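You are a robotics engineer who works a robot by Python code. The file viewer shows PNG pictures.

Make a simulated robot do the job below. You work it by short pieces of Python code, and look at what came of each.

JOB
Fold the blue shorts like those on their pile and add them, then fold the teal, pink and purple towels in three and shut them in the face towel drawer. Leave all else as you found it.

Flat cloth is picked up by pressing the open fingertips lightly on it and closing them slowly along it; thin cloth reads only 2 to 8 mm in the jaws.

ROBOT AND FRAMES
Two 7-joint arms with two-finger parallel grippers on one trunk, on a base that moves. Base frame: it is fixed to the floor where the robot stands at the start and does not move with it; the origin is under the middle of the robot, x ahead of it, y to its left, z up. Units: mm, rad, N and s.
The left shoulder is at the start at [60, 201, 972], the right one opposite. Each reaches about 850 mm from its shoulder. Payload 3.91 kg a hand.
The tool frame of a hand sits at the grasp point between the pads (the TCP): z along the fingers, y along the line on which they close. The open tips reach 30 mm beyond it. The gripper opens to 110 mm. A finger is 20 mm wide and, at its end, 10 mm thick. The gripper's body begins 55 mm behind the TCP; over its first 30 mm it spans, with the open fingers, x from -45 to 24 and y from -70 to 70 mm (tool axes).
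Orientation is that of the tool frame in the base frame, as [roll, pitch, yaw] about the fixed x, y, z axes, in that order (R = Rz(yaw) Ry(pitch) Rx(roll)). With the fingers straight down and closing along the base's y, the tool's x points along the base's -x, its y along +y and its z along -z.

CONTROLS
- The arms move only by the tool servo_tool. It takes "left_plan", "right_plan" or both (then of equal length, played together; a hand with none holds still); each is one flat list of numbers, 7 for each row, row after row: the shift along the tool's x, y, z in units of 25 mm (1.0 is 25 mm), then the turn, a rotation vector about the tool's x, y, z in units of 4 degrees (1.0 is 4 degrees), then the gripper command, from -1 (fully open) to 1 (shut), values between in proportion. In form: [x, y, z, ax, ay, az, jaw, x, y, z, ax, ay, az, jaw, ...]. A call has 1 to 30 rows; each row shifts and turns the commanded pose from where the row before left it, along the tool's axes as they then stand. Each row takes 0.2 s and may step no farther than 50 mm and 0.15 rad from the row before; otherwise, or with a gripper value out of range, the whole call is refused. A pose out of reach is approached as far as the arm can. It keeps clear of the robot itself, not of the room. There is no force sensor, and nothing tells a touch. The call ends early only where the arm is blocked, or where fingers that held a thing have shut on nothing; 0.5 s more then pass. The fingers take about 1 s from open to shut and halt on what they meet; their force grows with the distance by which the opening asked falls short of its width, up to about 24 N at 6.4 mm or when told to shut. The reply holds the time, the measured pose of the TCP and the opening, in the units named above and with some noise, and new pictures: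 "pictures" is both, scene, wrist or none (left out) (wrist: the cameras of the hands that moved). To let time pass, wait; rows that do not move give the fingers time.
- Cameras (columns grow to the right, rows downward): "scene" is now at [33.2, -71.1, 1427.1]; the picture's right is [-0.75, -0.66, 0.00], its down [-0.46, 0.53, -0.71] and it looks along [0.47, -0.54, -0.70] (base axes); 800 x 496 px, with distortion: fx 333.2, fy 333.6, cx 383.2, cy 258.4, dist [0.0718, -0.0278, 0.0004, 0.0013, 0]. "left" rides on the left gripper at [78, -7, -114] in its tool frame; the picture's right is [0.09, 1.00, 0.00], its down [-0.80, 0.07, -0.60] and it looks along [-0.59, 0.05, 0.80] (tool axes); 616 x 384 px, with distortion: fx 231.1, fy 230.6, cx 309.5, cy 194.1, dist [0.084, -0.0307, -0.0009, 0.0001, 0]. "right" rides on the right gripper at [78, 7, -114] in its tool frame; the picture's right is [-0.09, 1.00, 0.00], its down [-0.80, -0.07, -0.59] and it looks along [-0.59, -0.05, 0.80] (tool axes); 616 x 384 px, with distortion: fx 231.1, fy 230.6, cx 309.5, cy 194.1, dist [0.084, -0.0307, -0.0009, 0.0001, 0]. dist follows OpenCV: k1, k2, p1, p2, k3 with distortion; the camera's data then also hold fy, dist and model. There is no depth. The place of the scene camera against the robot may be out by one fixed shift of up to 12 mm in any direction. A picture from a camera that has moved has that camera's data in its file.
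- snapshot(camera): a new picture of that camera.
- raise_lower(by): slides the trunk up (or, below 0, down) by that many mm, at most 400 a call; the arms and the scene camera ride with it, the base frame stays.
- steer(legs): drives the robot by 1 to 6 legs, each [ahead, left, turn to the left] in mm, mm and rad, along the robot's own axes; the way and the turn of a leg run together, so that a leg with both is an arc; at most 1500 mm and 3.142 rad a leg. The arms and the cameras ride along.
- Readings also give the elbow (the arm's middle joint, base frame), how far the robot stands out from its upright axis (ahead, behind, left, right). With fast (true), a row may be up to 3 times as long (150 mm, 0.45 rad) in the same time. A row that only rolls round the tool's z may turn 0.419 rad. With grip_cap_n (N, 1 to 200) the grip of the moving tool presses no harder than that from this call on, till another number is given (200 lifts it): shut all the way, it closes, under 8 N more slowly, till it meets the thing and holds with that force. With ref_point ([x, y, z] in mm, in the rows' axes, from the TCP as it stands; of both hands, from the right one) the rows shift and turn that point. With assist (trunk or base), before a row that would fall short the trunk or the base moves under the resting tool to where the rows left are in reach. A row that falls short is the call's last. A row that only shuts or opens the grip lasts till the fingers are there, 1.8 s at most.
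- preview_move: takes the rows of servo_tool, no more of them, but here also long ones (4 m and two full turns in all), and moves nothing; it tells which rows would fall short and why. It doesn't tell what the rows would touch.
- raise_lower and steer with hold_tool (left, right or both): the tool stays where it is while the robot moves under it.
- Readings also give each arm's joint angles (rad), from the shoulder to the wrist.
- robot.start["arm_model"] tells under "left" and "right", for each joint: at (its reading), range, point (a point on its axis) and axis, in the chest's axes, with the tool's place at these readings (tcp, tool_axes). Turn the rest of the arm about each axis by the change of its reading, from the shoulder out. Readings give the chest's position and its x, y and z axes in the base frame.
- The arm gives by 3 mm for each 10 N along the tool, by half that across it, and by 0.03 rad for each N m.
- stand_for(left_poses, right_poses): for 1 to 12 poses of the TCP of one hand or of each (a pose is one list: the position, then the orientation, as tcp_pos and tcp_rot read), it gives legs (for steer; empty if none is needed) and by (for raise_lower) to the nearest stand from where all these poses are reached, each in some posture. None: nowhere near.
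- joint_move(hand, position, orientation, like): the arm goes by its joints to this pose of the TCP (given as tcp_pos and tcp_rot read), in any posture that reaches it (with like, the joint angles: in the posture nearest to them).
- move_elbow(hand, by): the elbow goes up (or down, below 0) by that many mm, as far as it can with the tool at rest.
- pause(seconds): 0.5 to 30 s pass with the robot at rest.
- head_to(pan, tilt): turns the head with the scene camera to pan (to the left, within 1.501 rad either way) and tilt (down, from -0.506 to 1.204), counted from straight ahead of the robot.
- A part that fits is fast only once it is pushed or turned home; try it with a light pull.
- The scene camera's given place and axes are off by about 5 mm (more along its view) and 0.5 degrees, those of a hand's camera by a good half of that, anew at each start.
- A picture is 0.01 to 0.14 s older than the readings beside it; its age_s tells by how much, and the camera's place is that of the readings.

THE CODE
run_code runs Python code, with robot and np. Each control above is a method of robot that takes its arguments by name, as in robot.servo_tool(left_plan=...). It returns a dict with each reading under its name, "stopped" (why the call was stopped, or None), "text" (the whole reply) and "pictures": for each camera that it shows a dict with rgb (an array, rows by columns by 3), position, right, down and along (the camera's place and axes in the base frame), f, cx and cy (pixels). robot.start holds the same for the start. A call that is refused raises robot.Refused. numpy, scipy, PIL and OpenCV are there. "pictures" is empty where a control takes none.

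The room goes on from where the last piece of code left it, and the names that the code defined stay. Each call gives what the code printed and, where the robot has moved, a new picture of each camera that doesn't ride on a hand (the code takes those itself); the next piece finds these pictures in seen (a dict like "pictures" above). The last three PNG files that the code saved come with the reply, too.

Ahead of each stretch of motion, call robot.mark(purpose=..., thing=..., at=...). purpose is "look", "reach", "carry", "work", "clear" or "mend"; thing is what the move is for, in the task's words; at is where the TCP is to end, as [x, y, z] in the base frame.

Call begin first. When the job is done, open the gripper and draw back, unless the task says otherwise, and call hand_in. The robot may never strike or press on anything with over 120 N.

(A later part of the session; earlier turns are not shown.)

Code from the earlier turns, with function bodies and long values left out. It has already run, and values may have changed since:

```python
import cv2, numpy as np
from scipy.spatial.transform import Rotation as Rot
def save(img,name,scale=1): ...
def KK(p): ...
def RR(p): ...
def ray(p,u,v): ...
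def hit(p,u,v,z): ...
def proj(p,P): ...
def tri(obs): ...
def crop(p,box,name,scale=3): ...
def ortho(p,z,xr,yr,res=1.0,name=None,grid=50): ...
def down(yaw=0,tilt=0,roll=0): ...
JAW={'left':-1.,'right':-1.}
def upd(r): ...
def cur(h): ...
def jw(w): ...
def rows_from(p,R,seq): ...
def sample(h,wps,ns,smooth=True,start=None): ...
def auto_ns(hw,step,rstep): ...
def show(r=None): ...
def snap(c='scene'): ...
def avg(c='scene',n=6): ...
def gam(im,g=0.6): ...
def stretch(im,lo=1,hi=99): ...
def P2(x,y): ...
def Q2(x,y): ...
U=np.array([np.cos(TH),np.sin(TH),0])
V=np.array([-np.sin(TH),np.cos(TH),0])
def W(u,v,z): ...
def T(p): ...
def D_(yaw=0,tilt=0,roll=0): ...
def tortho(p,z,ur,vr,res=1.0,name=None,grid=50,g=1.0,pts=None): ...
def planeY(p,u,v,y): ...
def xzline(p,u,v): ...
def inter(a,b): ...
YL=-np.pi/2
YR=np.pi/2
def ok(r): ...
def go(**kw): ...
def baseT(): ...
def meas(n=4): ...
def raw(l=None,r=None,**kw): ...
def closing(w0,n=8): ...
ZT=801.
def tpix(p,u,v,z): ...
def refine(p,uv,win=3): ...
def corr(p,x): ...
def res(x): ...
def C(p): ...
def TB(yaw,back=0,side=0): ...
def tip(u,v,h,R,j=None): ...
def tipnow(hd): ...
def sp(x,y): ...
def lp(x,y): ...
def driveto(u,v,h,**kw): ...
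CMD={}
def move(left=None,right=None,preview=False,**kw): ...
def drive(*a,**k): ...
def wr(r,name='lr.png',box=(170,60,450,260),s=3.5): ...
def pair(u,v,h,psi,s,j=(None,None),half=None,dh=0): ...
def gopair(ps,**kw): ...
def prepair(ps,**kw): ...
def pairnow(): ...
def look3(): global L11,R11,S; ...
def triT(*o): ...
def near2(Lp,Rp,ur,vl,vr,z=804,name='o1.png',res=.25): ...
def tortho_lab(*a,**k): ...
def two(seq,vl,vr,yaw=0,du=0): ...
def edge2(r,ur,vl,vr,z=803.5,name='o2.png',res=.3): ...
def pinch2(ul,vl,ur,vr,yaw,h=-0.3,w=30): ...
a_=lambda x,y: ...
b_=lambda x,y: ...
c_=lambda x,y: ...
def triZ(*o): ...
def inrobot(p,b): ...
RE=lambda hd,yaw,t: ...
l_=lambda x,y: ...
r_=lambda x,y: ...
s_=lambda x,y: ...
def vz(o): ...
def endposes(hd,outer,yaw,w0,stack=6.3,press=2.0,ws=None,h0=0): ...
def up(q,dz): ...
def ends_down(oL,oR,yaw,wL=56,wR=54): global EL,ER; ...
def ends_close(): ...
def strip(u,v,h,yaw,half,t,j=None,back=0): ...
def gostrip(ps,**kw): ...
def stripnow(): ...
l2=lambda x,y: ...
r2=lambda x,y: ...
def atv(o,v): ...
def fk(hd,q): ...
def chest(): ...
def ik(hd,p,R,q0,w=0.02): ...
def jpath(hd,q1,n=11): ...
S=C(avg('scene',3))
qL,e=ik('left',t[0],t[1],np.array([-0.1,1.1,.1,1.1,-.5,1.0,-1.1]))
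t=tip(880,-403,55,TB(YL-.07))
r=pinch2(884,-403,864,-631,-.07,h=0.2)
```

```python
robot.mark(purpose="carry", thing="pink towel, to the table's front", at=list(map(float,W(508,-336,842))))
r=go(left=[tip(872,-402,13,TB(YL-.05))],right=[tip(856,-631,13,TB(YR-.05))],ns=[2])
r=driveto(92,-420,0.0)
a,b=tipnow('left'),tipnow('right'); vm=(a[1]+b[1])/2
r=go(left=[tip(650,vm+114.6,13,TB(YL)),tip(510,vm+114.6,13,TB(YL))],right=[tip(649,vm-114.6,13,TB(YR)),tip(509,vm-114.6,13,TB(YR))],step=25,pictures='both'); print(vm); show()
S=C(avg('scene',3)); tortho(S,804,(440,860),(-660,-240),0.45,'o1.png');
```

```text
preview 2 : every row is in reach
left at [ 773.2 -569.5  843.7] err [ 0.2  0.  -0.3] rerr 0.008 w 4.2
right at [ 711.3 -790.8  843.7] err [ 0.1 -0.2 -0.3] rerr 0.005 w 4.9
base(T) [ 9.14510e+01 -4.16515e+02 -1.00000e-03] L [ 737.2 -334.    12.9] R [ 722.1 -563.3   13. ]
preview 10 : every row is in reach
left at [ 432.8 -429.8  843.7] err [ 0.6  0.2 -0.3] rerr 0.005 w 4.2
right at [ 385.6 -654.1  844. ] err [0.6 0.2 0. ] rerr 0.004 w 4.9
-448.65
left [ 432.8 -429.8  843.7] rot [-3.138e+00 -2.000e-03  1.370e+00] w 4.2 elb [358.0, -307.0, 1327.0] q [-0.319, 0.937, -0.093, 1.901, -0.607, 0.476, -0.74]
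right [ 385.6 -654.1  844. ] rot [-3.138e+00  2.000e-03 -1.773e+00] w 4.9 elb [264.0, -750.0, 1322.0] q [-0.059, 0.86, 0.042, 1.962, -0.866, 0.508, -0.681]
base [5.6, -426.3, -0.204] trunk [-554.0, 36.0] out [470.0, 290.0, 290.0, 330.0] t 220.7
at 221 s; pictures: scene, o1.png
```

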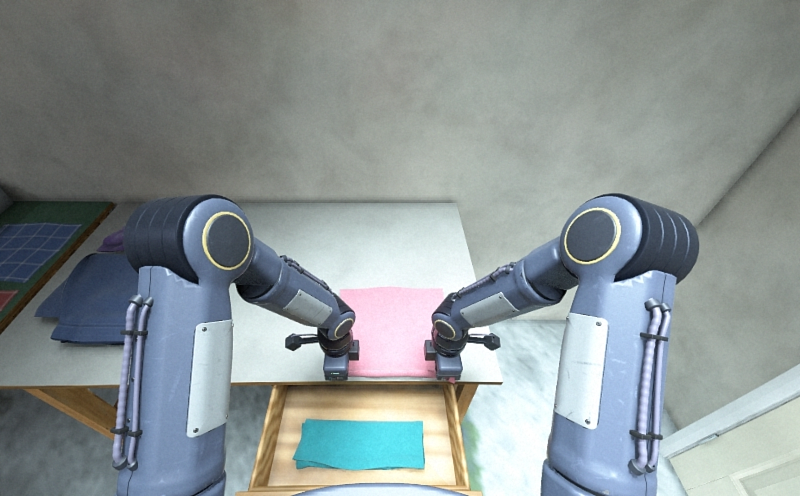

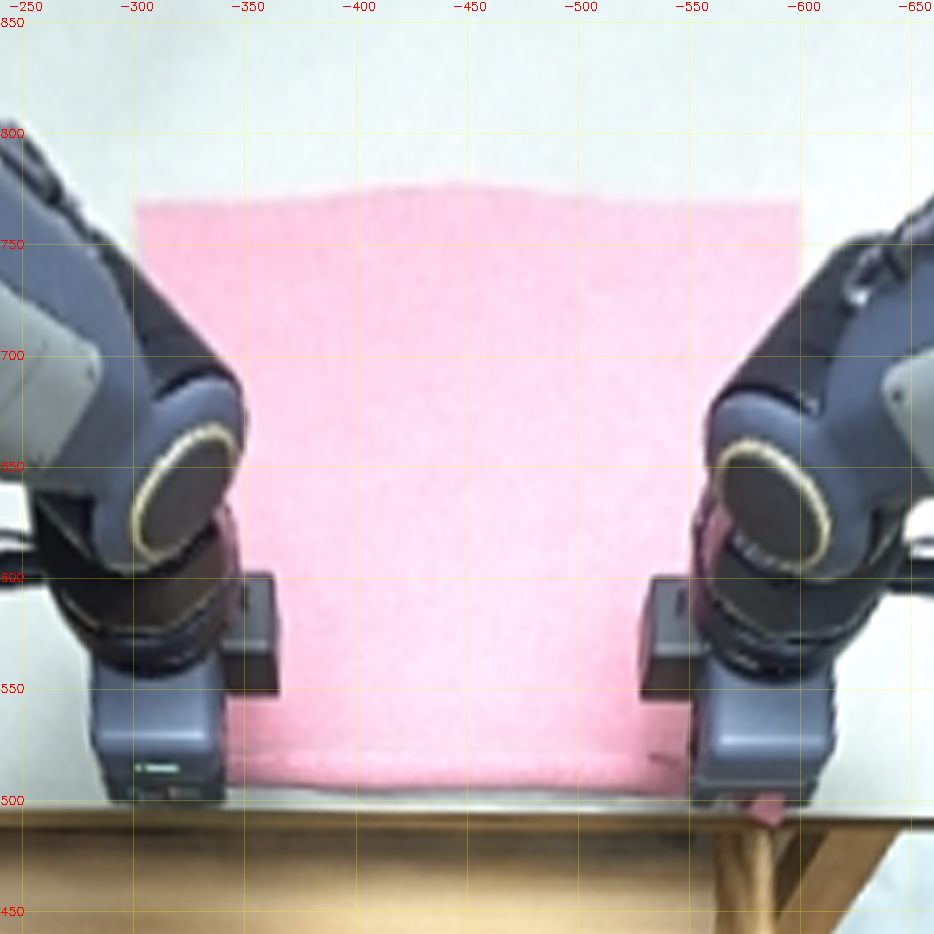

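```python
def fold1(far,vl,vr,yaw=0,du=0,name='pink'):
    d=far-804.5
    robot.mark(purpose="work", thing=name+" towel, fold near third", at=list(map(float,W(657+d,vl,842))))
    seq=[(552+d,35,.12,None),(577+d,57,.28,None),(607+d,62,.42,None),(639+d,45,.52,None),(657+d,13,.55,None)]
    r=go(**two(seq,vl,vr,yaw,du),ns=[2,2,2,2,3],pictures='wrist'); wr(r,box=(110,40,510,240),s=2.2,name='a.png')
    robot.mark(purpose="reach", thing=name+" towel, far edge", at=list(map(float,W(779+d,vl,832))))
    seq=[(661+d,19,.5,jw(26)),(684+d,15,.3,None),(716+d,11,.08,None),(742+d,13,0,jw(30)),(779+d,24,0,jw(30))]
    r=go(**two(seq,vl,vr,yaw,du),ns=[3,2,3,2,2],pictures='both')
    wr(r,box=(10,40,610,240),s=2.2); edge2(r,(int(560+d),int(850+d)),vl,vr,z=803.5); return r
r=fold1(770.5,-334.5,-563.5)
```

```text
preview 11 : every row is in reach
left at [ 559.2 -455.3  839.2] err [ 1.1  1.1 -0.4] rerr 0.007 w 4.2
right at [ 512.8 -679.7  838.9] err [ 0.8  1.  -0.7] rerr 0.003 w 4.9
preview 12 : every row is in reach
left at [ 663.3 -477.   854.7] err [ 1.   0.8 -0.3] rerr 0.004 w 30.3
right at [ 617.2 -701.3  854.9] err [ 1.1  0.8 -0.1] rerr 0.006 w 29.9
at 227 s; pictures: scene, a.png, lr.png, o2.png
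```

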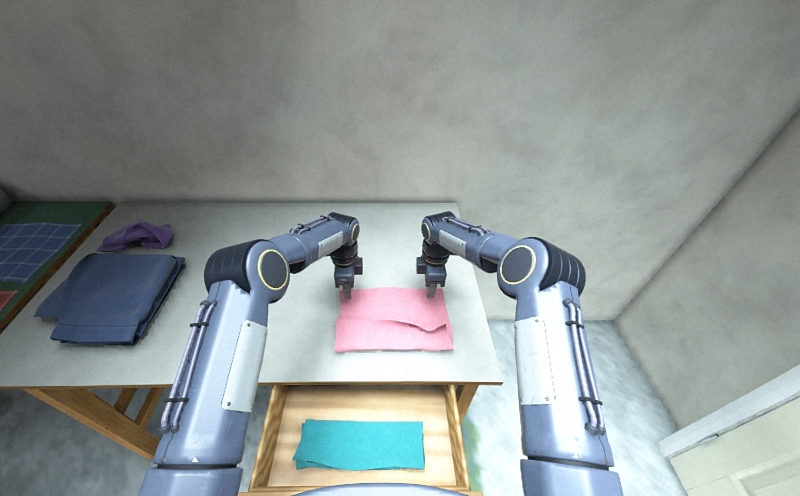

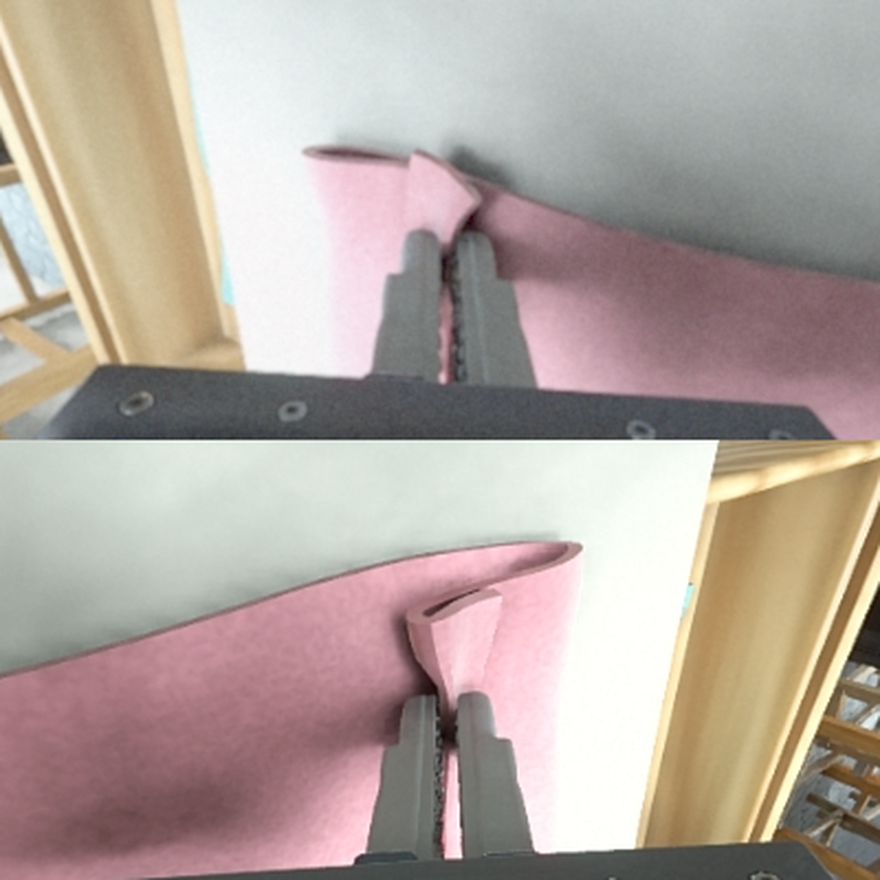

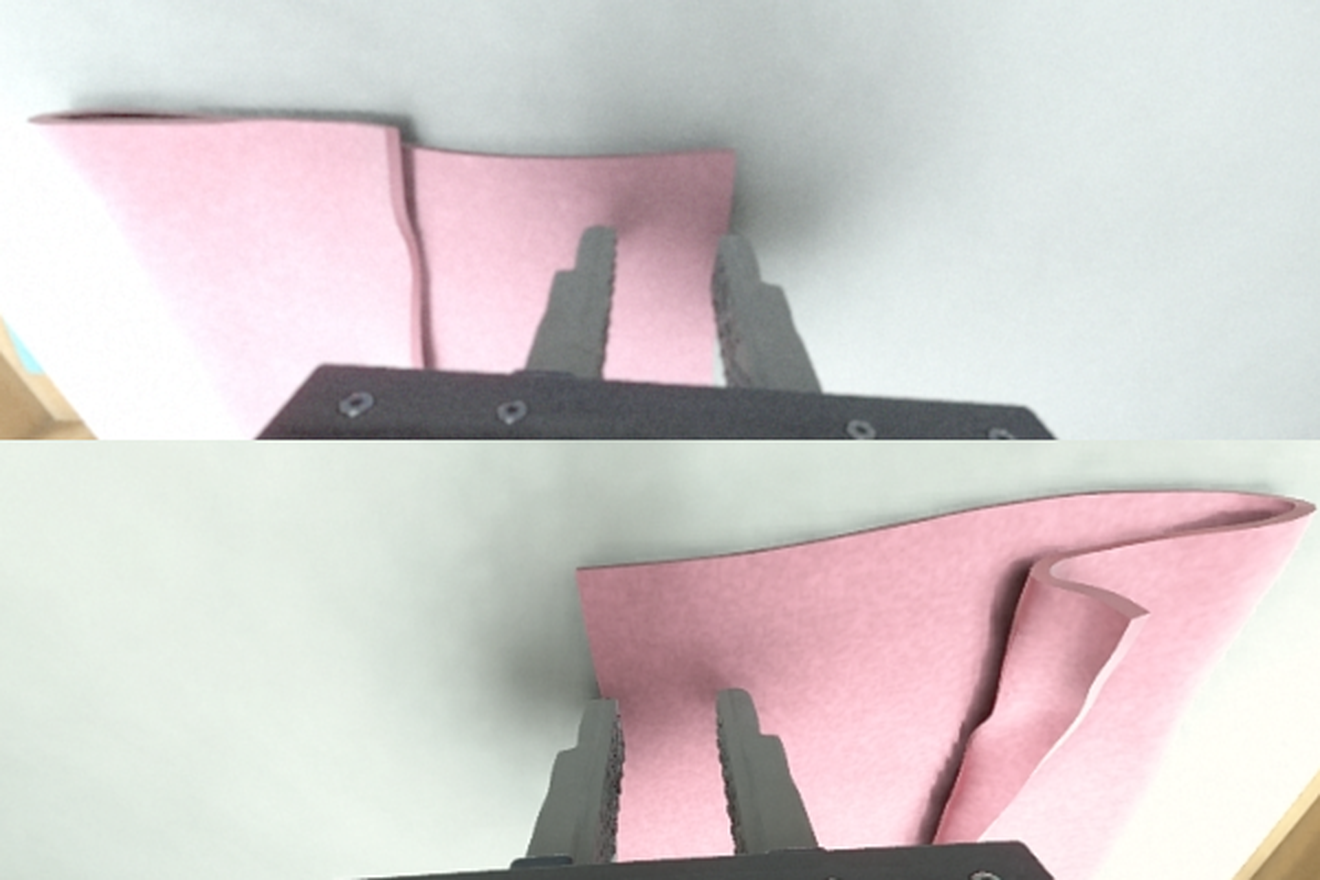

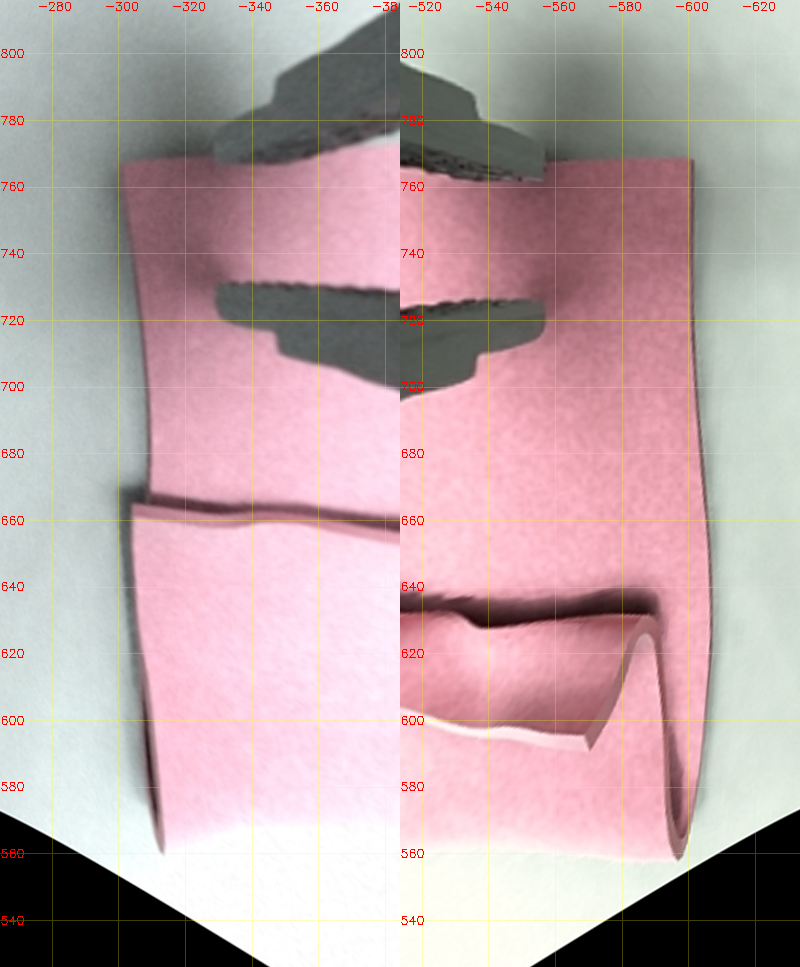

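```python
S=C(avg('scene',4)); save(np.ascontiguousarray(S['rgb'][275:365,325:465]),'a.png',9); Rp=r['pictures']['right']
print(triT((S,446,324.5),(Rp,10+1145/2.2,40+(612-440)/2.2)))
```

```text
(array([ 623.6, -585.8,   38. ]), [array([-0.1, -0. ]), array([ 0.5, -0.5])])
at 227 s; pictures: a.png
```

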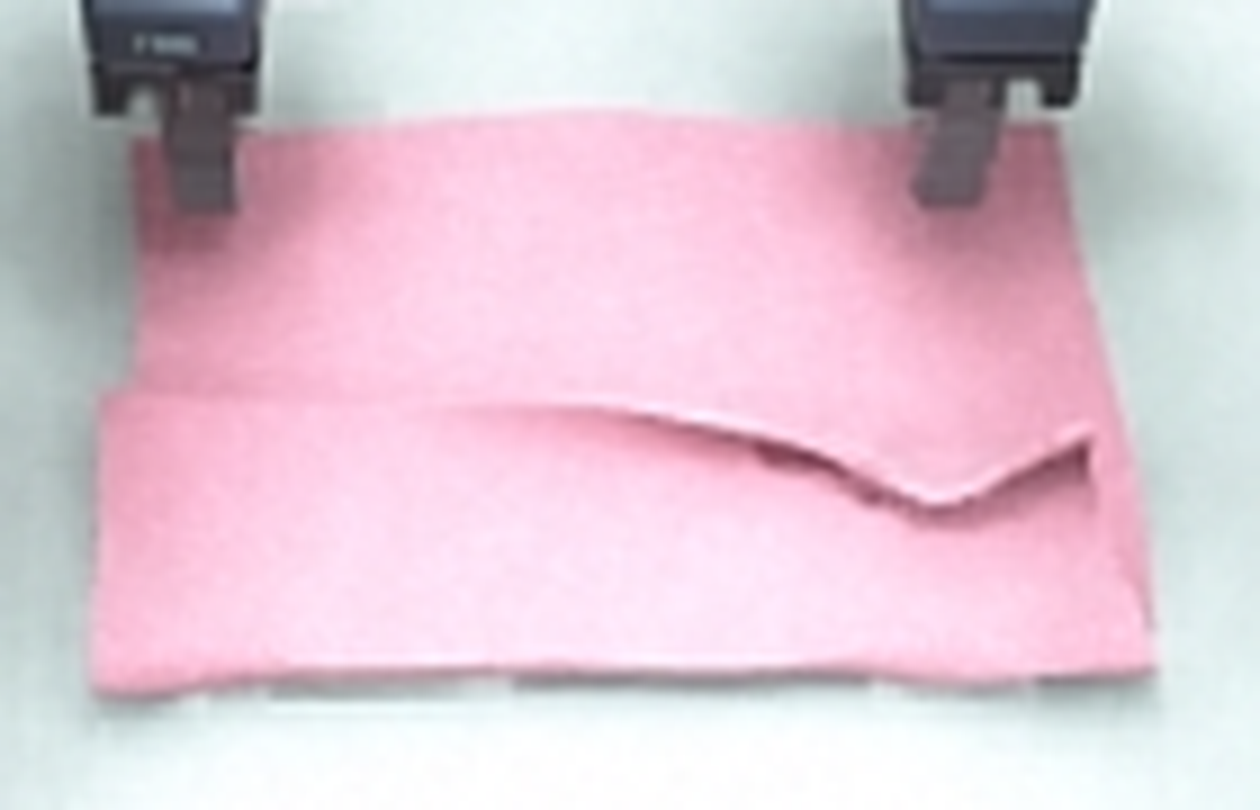

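```python
import inspect
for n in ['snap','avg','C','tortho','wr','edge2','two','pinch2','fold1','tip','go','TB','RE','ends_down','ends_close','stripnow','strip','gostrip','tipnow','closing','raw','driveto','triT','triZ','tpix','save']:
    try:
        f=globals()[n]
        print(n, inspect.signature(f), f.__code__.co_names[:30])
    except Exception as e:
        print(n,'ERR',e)
show()
s=avg('scene',3)
save(s['rgb'],'scene.png') if False else None
```

```text
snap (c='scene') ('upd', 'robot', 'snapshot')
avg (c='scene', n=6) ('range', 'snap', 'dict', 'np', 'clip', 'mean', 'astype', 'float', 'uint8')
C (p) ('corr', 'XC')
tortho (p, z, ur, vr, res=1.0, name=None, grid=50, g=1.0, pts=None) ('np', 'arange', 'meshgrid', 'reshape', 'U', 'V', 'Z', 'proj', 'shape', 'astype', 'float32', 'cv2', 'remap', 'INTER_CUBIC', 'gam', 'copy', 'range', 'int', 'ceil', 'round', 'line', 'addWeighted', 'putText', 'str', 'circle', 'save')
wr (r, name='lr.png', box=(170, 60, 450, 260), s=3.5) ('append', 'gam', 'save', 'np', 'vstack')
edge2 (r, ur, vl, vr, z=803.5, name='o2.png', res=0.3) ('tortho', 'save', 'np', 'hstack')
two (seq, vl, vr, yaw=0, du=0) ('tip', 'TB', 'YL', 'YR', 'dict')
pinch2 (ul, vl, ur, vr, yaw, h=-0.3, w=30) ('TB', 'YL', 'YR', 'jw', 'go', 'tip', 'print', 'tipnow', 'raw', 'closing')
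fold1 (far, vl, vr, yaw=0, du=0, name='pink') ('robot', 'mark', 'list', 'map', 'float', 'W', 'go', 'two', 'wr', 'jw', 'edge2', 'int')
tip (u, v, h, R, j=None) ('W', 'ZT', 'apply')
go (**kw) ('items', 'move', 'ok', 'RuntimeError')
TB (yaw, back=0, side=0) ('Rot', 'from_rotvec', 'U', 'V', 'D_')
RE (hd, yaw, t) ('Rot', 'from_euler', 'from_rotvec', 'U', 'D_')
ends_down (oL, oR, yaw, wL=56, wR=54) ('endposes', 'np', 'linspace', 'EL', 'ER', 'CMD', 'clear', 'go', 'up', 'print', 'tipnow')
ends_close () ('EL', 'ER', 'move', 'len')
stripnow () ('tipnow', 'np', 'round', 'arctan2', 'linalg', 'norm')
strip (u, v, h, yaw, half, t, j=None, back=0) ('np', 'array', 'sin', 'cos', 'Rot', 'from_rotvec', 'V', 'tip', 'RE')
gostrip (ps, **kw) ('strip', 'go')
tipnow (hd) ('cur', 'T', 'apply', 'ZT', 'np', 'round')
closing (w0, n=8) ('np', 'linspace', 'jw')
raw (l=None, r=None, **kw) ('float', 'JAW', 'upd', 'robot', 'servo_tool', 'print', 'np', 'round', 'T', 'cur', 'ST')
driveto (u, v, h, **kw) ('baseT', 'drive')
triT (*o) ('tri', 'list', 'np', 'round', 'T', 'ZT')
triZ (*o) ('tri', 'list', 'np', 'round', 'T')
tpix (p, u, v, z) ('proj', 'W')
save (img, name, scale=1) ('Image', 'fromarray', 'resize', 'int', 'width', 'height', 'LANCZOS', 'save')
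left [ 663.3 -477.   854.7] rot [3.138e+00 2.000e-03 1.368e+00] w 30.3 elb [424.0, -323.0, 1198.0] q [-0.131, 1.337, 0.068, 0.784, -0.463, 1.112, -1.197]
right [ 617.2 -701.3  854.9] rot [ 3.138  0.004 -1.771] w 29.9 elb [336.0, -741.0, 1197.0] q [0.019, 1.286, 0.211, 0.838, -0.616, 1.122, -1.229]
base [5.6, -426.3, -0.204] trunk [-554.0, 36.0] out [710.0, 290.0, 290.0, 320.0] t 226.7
at 227 s; pictures: none, as the robot has not moved
```

```python
s=avg('scene',3); l=avg('left',3); r_=avg('right',3)
save(gam(s['rgb'],0.8),'scene.png',1.5)
save(np.vstack([gam(l['rgb'],0.8),gam(r_['rgb'],0.8)]),'lr.png',1.6)
tortho(C(s),803.5,(480,850),(-700,-230),0.5,'o.png',50,0.8)
print(tipnow('left'),tipnow('right'), JAW, CMD.keys())
```

```text
[ 746.  -333.5   23.7] [ 745.8 -562.3   23.9] {'left': 0.4545454545454546, 'right': 0.4545454545454546} dict_keys(['left', 'right'])
at 227 s; pictures: scene.png, lr.png, o.png
```

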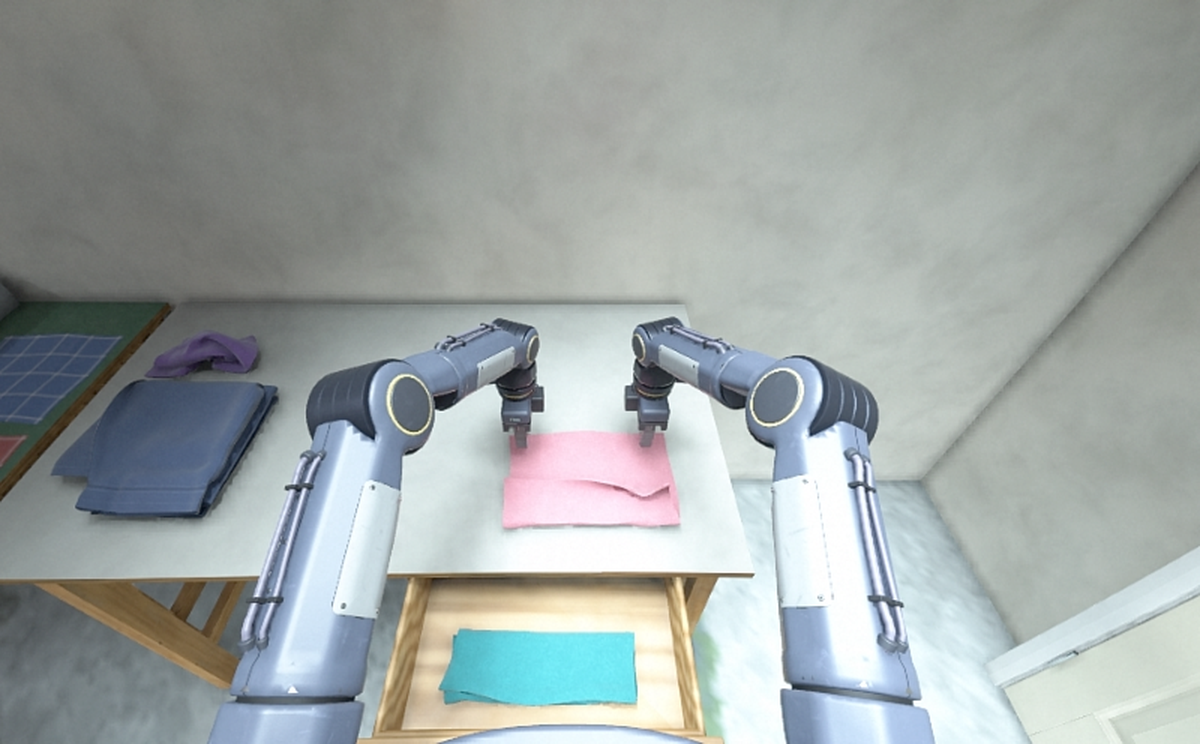

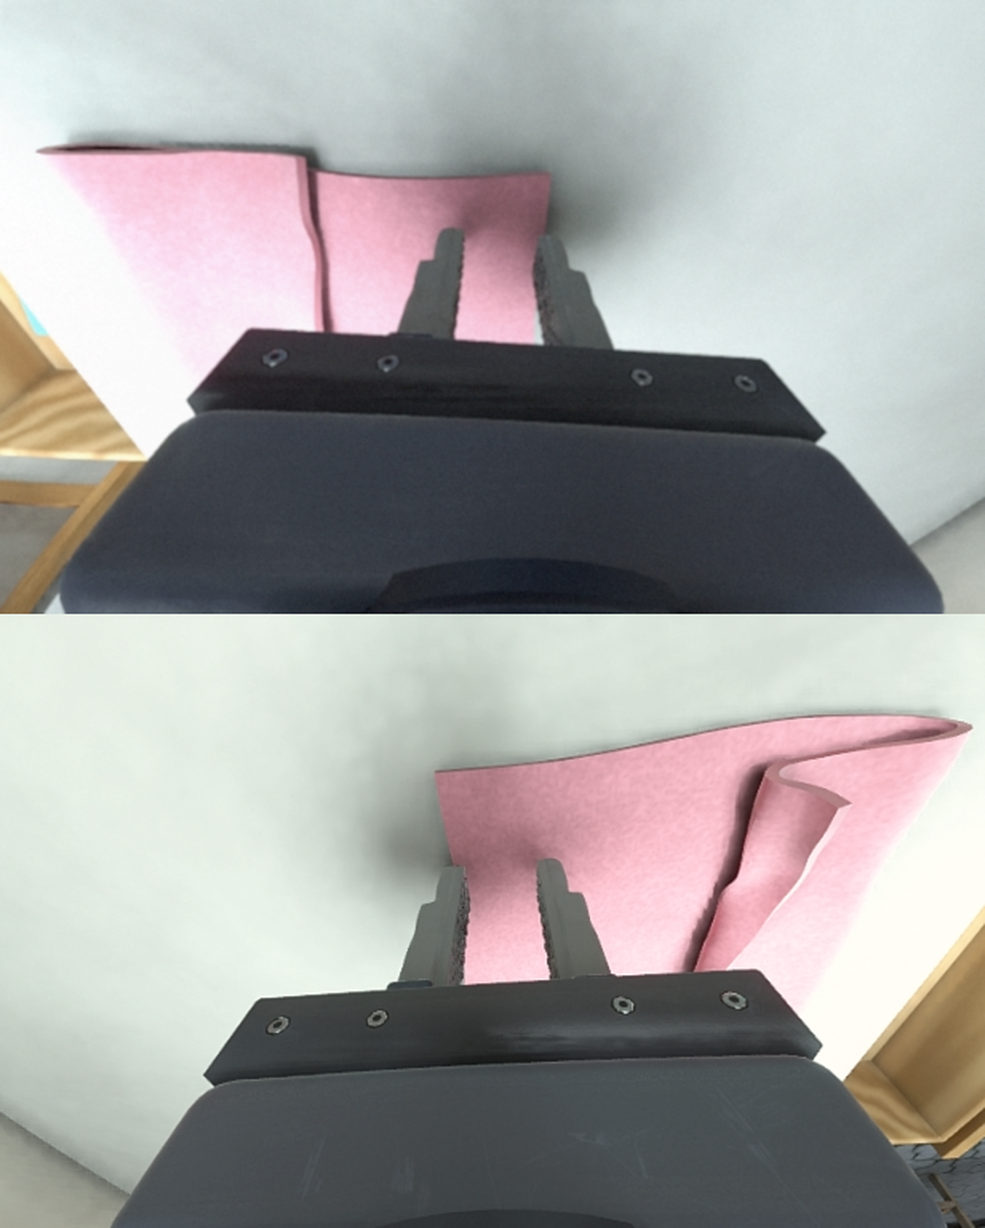

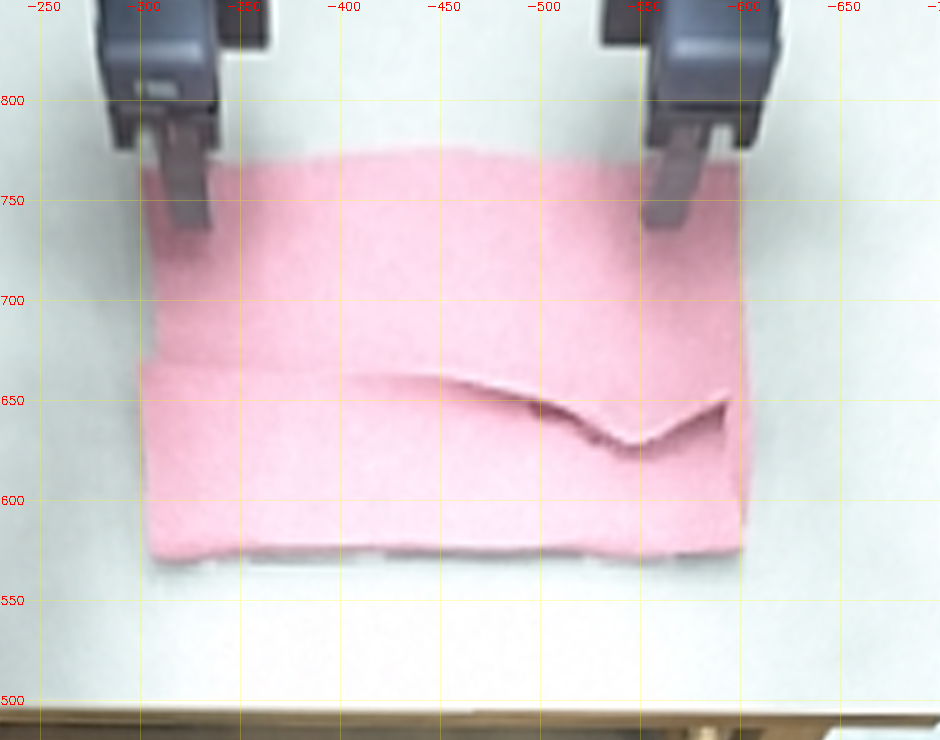

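```python
robot.mark(purpose="mend", thing="pink towel's curled edge", at=list(map(float,W(675,-558,ZT+37))))
R0=TB(YR,0)
way=[tip(715,-560,52,R0,jw(22)),tip(640,-557,62,R0,jw(8)),tip(596,-556,45,R0,jw(3)),tip(588,-556,17,R0,jw(3)),
     tip(615,-557,9,R0,jw(3)),tip(640,-558,7,R0,jw(3)),tip(675,-560,7,R0,jw(3)),tip(705,-562,16,R0,jw(16)),tip(745,-565,24,R0,jw(30))]
r=go(right=way,ns=[1,2,2,2,2,2,3,2,2],pictures='both')
print(tipnow('right'))
s=avg('scene',3); r_=avg('right',3)
save(gam(r_['rgb'],0.8),'lr.png',1.6)
tortho(C(s),803.5,(480,850),(-700,-230),0.5,'o.png',50,0.8)
```

```text
preview 18 : every row is in reach
right at [ 616.7 -702.8  855.1] err [0.9 0.8 0.1] rerr 0.006 w 30.3
[ 745.7 -563.9   24.1]
at 231 s; pictures: scene, lr.png, o.png
```

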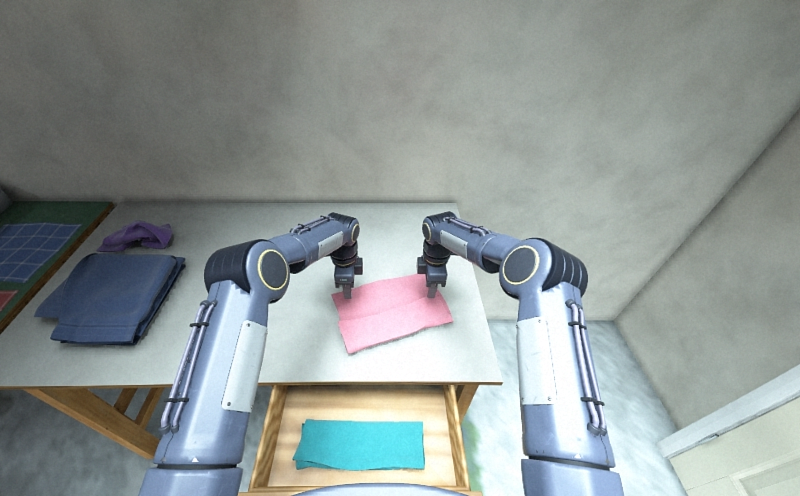

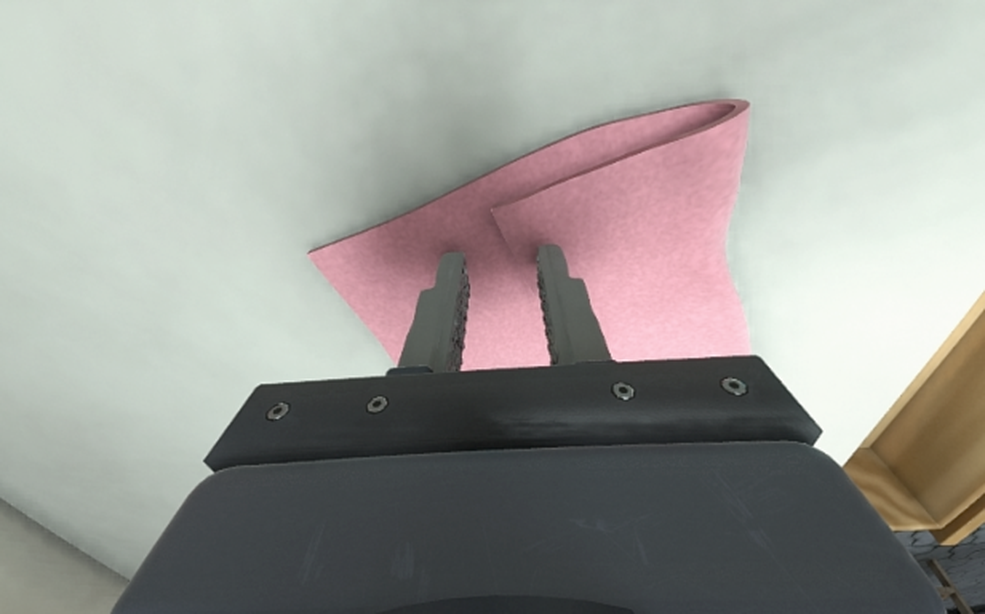

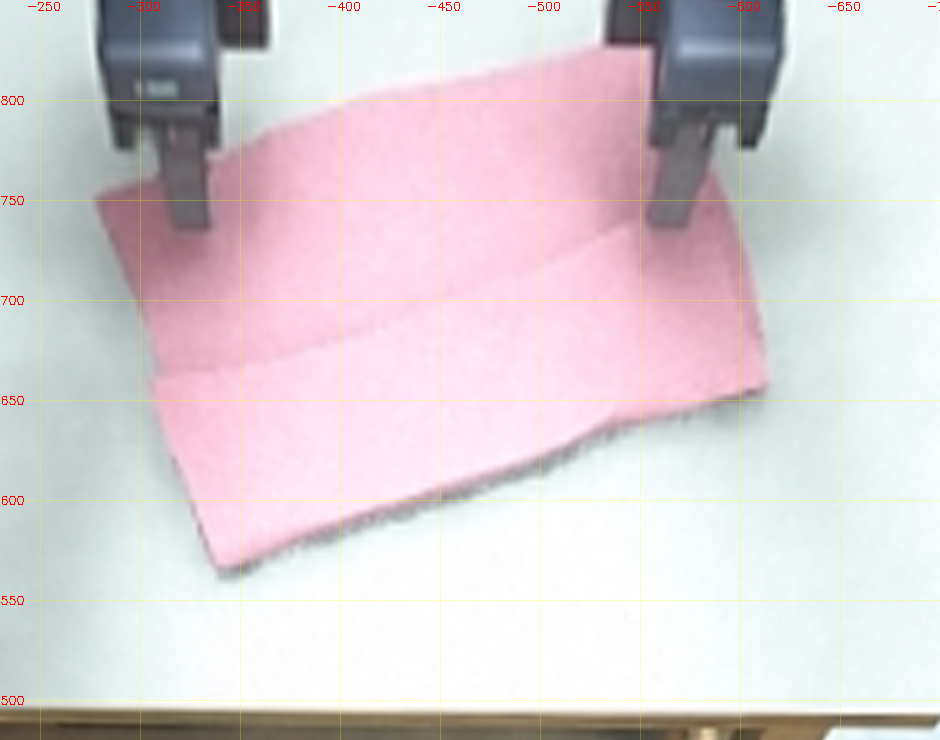

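```python
l=avg('left',3)
a1=tortho(l,803.5,(520,880),(-660,-220),0.6,'a.png',50,0.8)
a2=tortho(r_,803.5,(520,880),(-660,-220),0.6,'b.png',50,0.8)
save(gam(l['rgb'],0.8),'lr.png',1.6)
print(two([(700,10,-0.2,1)],-300,-500,0.1,5))
```

```text
{'left': [(array([ 614.40869528, -432.75624389,  840.40199734]), Rotation.from_matrix(array([[ 0.10476713,  0.97527361,  0.19458989],
                            [ 0.99429898, -0.0988193 , -0.04005345],
                            [-0.01983384,  0.19767681, -0.98006658]])), 1)], 'right': [(array([ 583.88163046, -630.6655623 ,  840.40199734]), Rotation.from_matrix(array([[-0.10476713, -0.97527361,  0.19458989],
                            [-0.99429898,  0.0988193 , -0.04005345],
                            [ 0.01983384, -0.19767681, -0.98006658]])), 1)]}
at 231 s; pictures: a.png, b.png, lr.png
```

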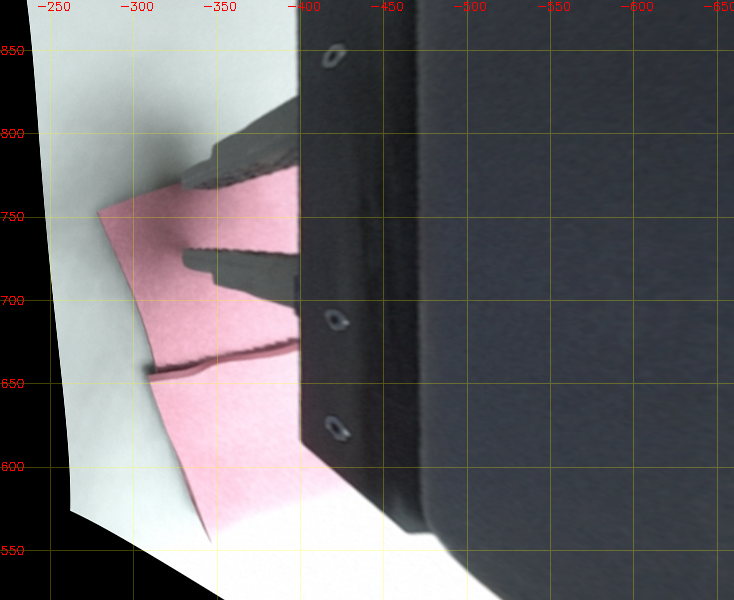

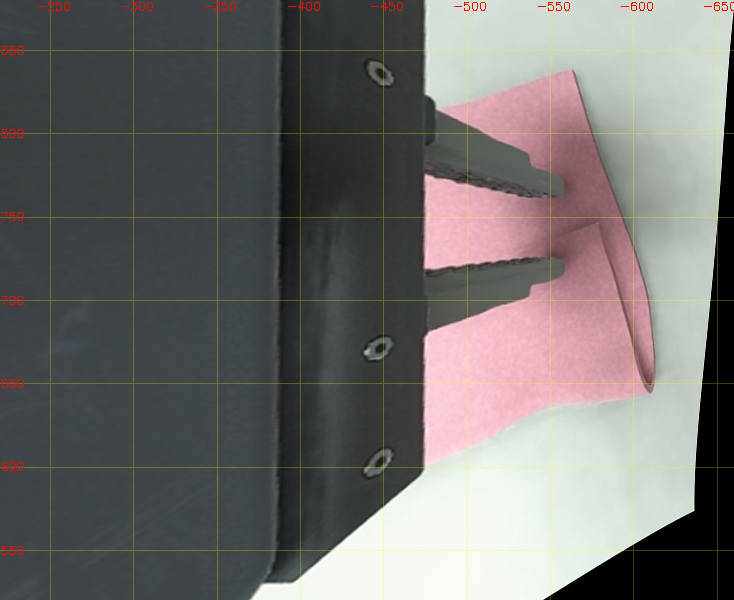

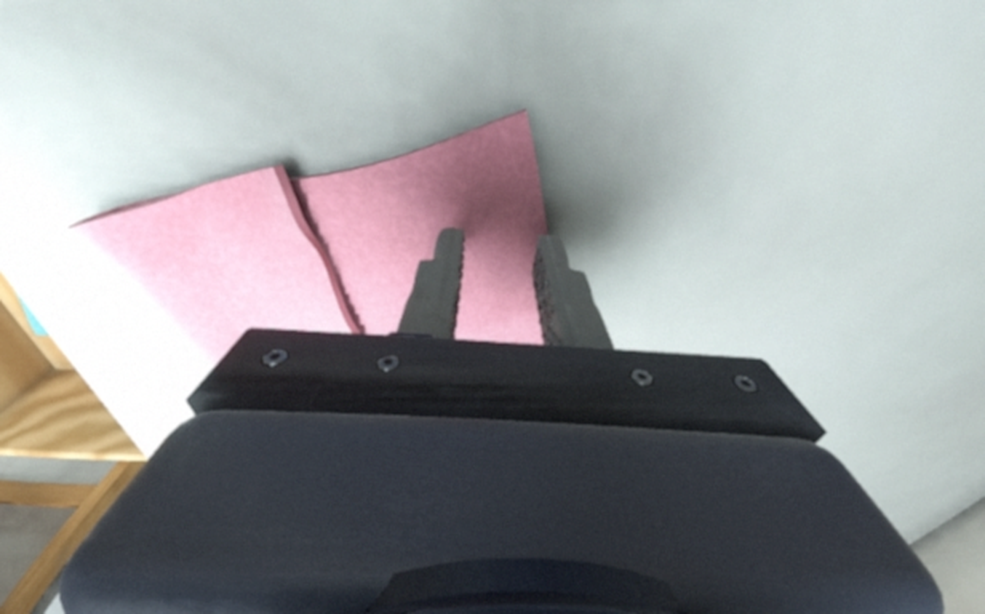

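```python
def Rz(a): return Rot.from_rotvec([0,0,a])
LF=[795.5,-421,0.291]
def loc(x,y):
    u0,v0,a=LF
    return (u0+x*np.cos(a)-y*np.sin(a), v0+x*np.sin(a)+y*np.cos(a))
def unloc(u,v):
    u0,v0,a=LF
    return np.round([(u-u0)*np.cos(a)+(v-v0)*np.sin(a), -(u-u0)*np.sin(a)+(v-v0)*np.cos(a)],1)
def ltip(hd,x,y,h,back=0,j=None):
    u,v=loc(x,y)
    return tip(u,v,h,Rz(LF[2])*TB(YL if hd=='left' else YR,back),j)
def ltwo(seq,yl=115,yr=-115):
    L=[];R=[]
    for x,h,b,j in seq:
        xl,xr=(x if isinstance(x,(tuple,list)) else (x,x))
        L.append(ltip('left',xl,yl,h,b,j)); R.append(ltip('right',xr,yr,h,b,j))
    return dict(left=L,right=R)
print(np.round((Rz(.291)*TB(YL,0)).as_matrix()-TB(YL+.291,0).as_matrix(),3))
CMD.clear()
print(move(preview=True,**ltwo([(-24,14,0,jw(30)),(-24,0,0,jw(30))]),ns=[2,1]))
print(baseT())
```

```text
[[0. 0. 0.]
 [0. 0. 0.]
 [0. 0. 0.]]
preview 3 : right hand would fall short: row 2 (row 2: joint 4 at its end (1 is at the shoulder); short by 8.0 mm and 0.052 rad; no clear posture reaches the last pose from here; it does with the base 100.0 mm ahead and 0.0 to the left; it does with the tool turned by [0.052, -0.524, 0.0] rad about the base axes; with assist the robot looks for a place from which the rows are in reach)
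{'stopped': None, 'text': 'right hand would fall short: row 2 (row 2: joint 4 at its end (1 is at the shoulder); short by 8.0 mm and 0.052 rad; no clear posture reaches the last pose from here; it does with the base 100.0 mm ahead and 0.0 to the left; it does with the tool turned by [0.052, -0.524, 0.0] rad about the base axes; with assist the robot looks for a place from which the rows are in reach)', 'right hand would fall short': 'row 2 (row 2: joint 4 at its end (1 is at the shoulder); short by 8.0 mm and 0.052 rad; no clear posture reaches the last pose from here; it does with the base 100.0 mm ahead and 0.0 to the left; it does with the tool turned by [0.052, -0.524, 0.0] rad about the base axes; with assist the robot looks for a place from which the rows are in reach)', 'pictures': {}}
(np.float64(91.43077036570183), np.float64(-416.4174158585761), -0.0009999999999999731)
at 231 s; pictures: scene
```

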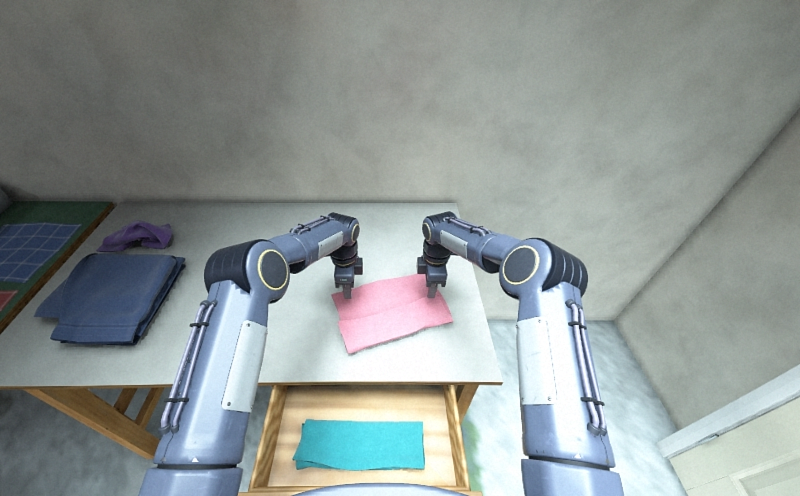

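```python
robot.mark(purpose="reach", thing="pink towel's far edge", at=list(map(float,W(*loc(-24,-115),ZT+30))))
driveto(136,-399,0,hold_tool='left')
CMD.clear()
print(baseT(),tipnow('left'),tipnow('right'))
r=go(**ltwo([(-24,13,0,jw(30))]),ns=[3],pictures='both')
l=avg('left',2); r_=avg('right',2)
def lortho(p,z,xr,yr,res=0.4,grid=25,g=0.8):
    xs=np.arange(xr[1],xr[0],-res); ys=np.arange(yr[1],yr[0],-res)
    Y,X=np.meshgrid(ys,xs)
    u,v=loc(X.ravel(),Y.ravel())
    P=u[:,None]*np.array(U)[None]+v[:,None]*np.array(V)[None]+np.array([0,0,z])[None]
    uv=np.array(proj(p,P)).reshape(X.shape+(-1,))[...,:2].astype(np.float32)
    im=cv2.remap(p['rgb'],uv[...,0],uv[...,1],cv2.INTER_CUBIC)
    im=gam(im,g).copy(); ov=im.copy()
    for x in range(int(np.ceil(xr[0]/grid))*grid,int(xr[1])+1,grid):
        k=int(round((xr[1]-x)/res)); cv2.line(ov,(0,k),(im.shape[1],k),(255,255,0),1)
    for y in range(int(np.ceil(yr[0]/grid))*grid,int(yr[1])+1,grid):
        k=int(round((yr[1]-y)/res)); cv2.line(ov,(k,0),(k,im.shape[0]),(255,255,0),1)
    im=cv2.addWeighted(im,0.7,ov,0.3,0)
    for x in range(int(np.ceil(xr[0]/grid))*grid,int(xr[1])+1,grid):
        k=int(round((xr[1]-x)/res)); cv2.putText(im,str(x),(0,k+4),0,0.4,(255,0,0),1)
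    for y in range(int(np.ceil(yr[0]/grid))*grid,int(yr[1])+1,grid):
        k=int(round((yr[1]-y)/res)); cv2.putText(im,str(y),(k-12,10),0,0.4,(255,0,0),1)
    return im
print(U,V,W(0,0,0))
save(np.hstack([lortho(l,803.5,(-220,30),(60,190)),lortho(r_,803.5,(-220,30),(-190,-60))]),'o2.png',1.4)
print(unloc(*tipnow('left')[:2]),unloc(*tipnow('right')[:2]))
```

```text
base(T) [ 137.973 -402.958    0.   ] L [ 745.2 -332.7   23.5] R [ 790.1 -545.4   23.9]
(np.float64(137.97287311326494), np.float64(-402.95774751811246), 0.0) [ 745.2 -332.7   23.5] [ 790.1 -545.4   23.9]
preview 3 : every row is in reach
left at [ 660.4 -460.2  844.3] err [0.1 0.1 0.3] rerr 0.004 w 30.3
right at [ 680.1 -689.9  843.8] err [-0.4 -0.5 -0.2] rerr 0.002 w 30.3
[ 0.97946616 -0.20160863  0.        ] [0.20160863 0.97946616 0.        ] [0. 0. 0.]
[-23.8 115.1] [ -24.4 -115.4]
at 234 s; pictures: scene, o2.png
```

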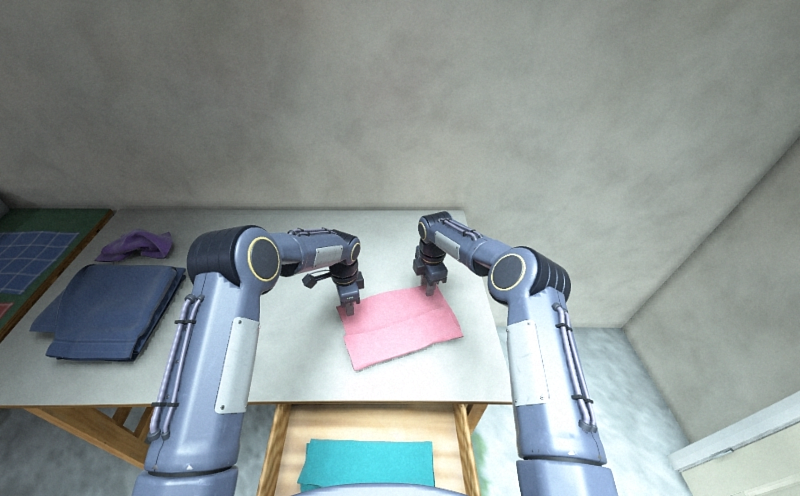

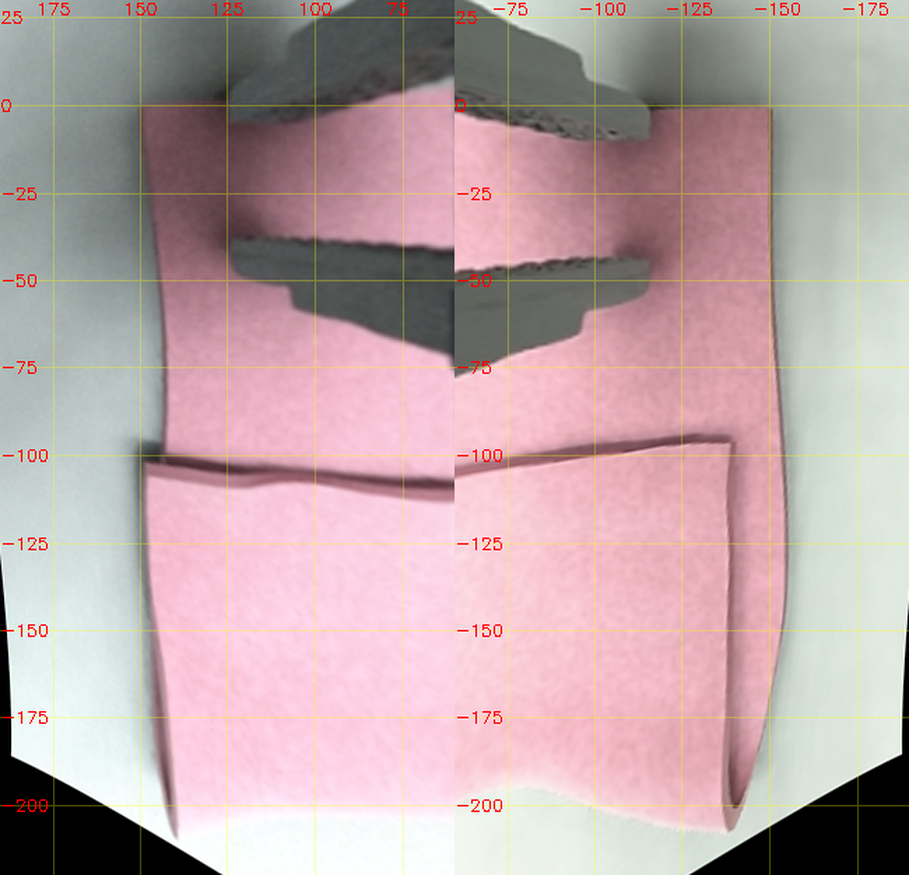

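```python
robot.mark(purpose="reach", thing="pink towel's far edge", at=list(map(float,W(*loc(-24,115),ZT+30))))
r=pinch2(*loc(-24,115),*loc(-24,-115),LF[2],h=0)
l=avg('left',2); r_=avg('right',2)
save(np.vstack([gam(l['rgb'][60:260,120:500],0.8),gam(r_['rgb'][60:260,120:500],0.8)]),'lr.png',2.6)
show()
```

```text
preview 4 : every row is in reach
pressed [ 739.6 -318.     2.7] [ 805.7 -537.7    2.5]
L [ 740.2 -318.2  833.4] 4.2 R [ 806.1 -538.1  833.2] 4.1 t 238.2
left [ 660.8 -460.9  833.4] rot [-3.14e+00 -2.00e-03  1.66e+00] w 4.2 elb [460.0, -312.0, 1230.0] q [-0.171, 1.248, -0.016, 1.08, -0.422, 0.918, -0.838]
right [ 681.1 -689.6  833.2] rot [ 3.140e+00 -2.000e-03 -1.487e+00] w 4.1 elb [394.0, -724.0, 1161.0] q [0.026, 1.401, 0.265, 0.677, -0.675, 1.173, -1.531]
base [53.9, -422.4, -0.203] trunk [-554.0, 36.0] out [730.0, 290.0, 290.0, 300.0] t 238.2
at 238 s; pictures: scene, lr.png
```

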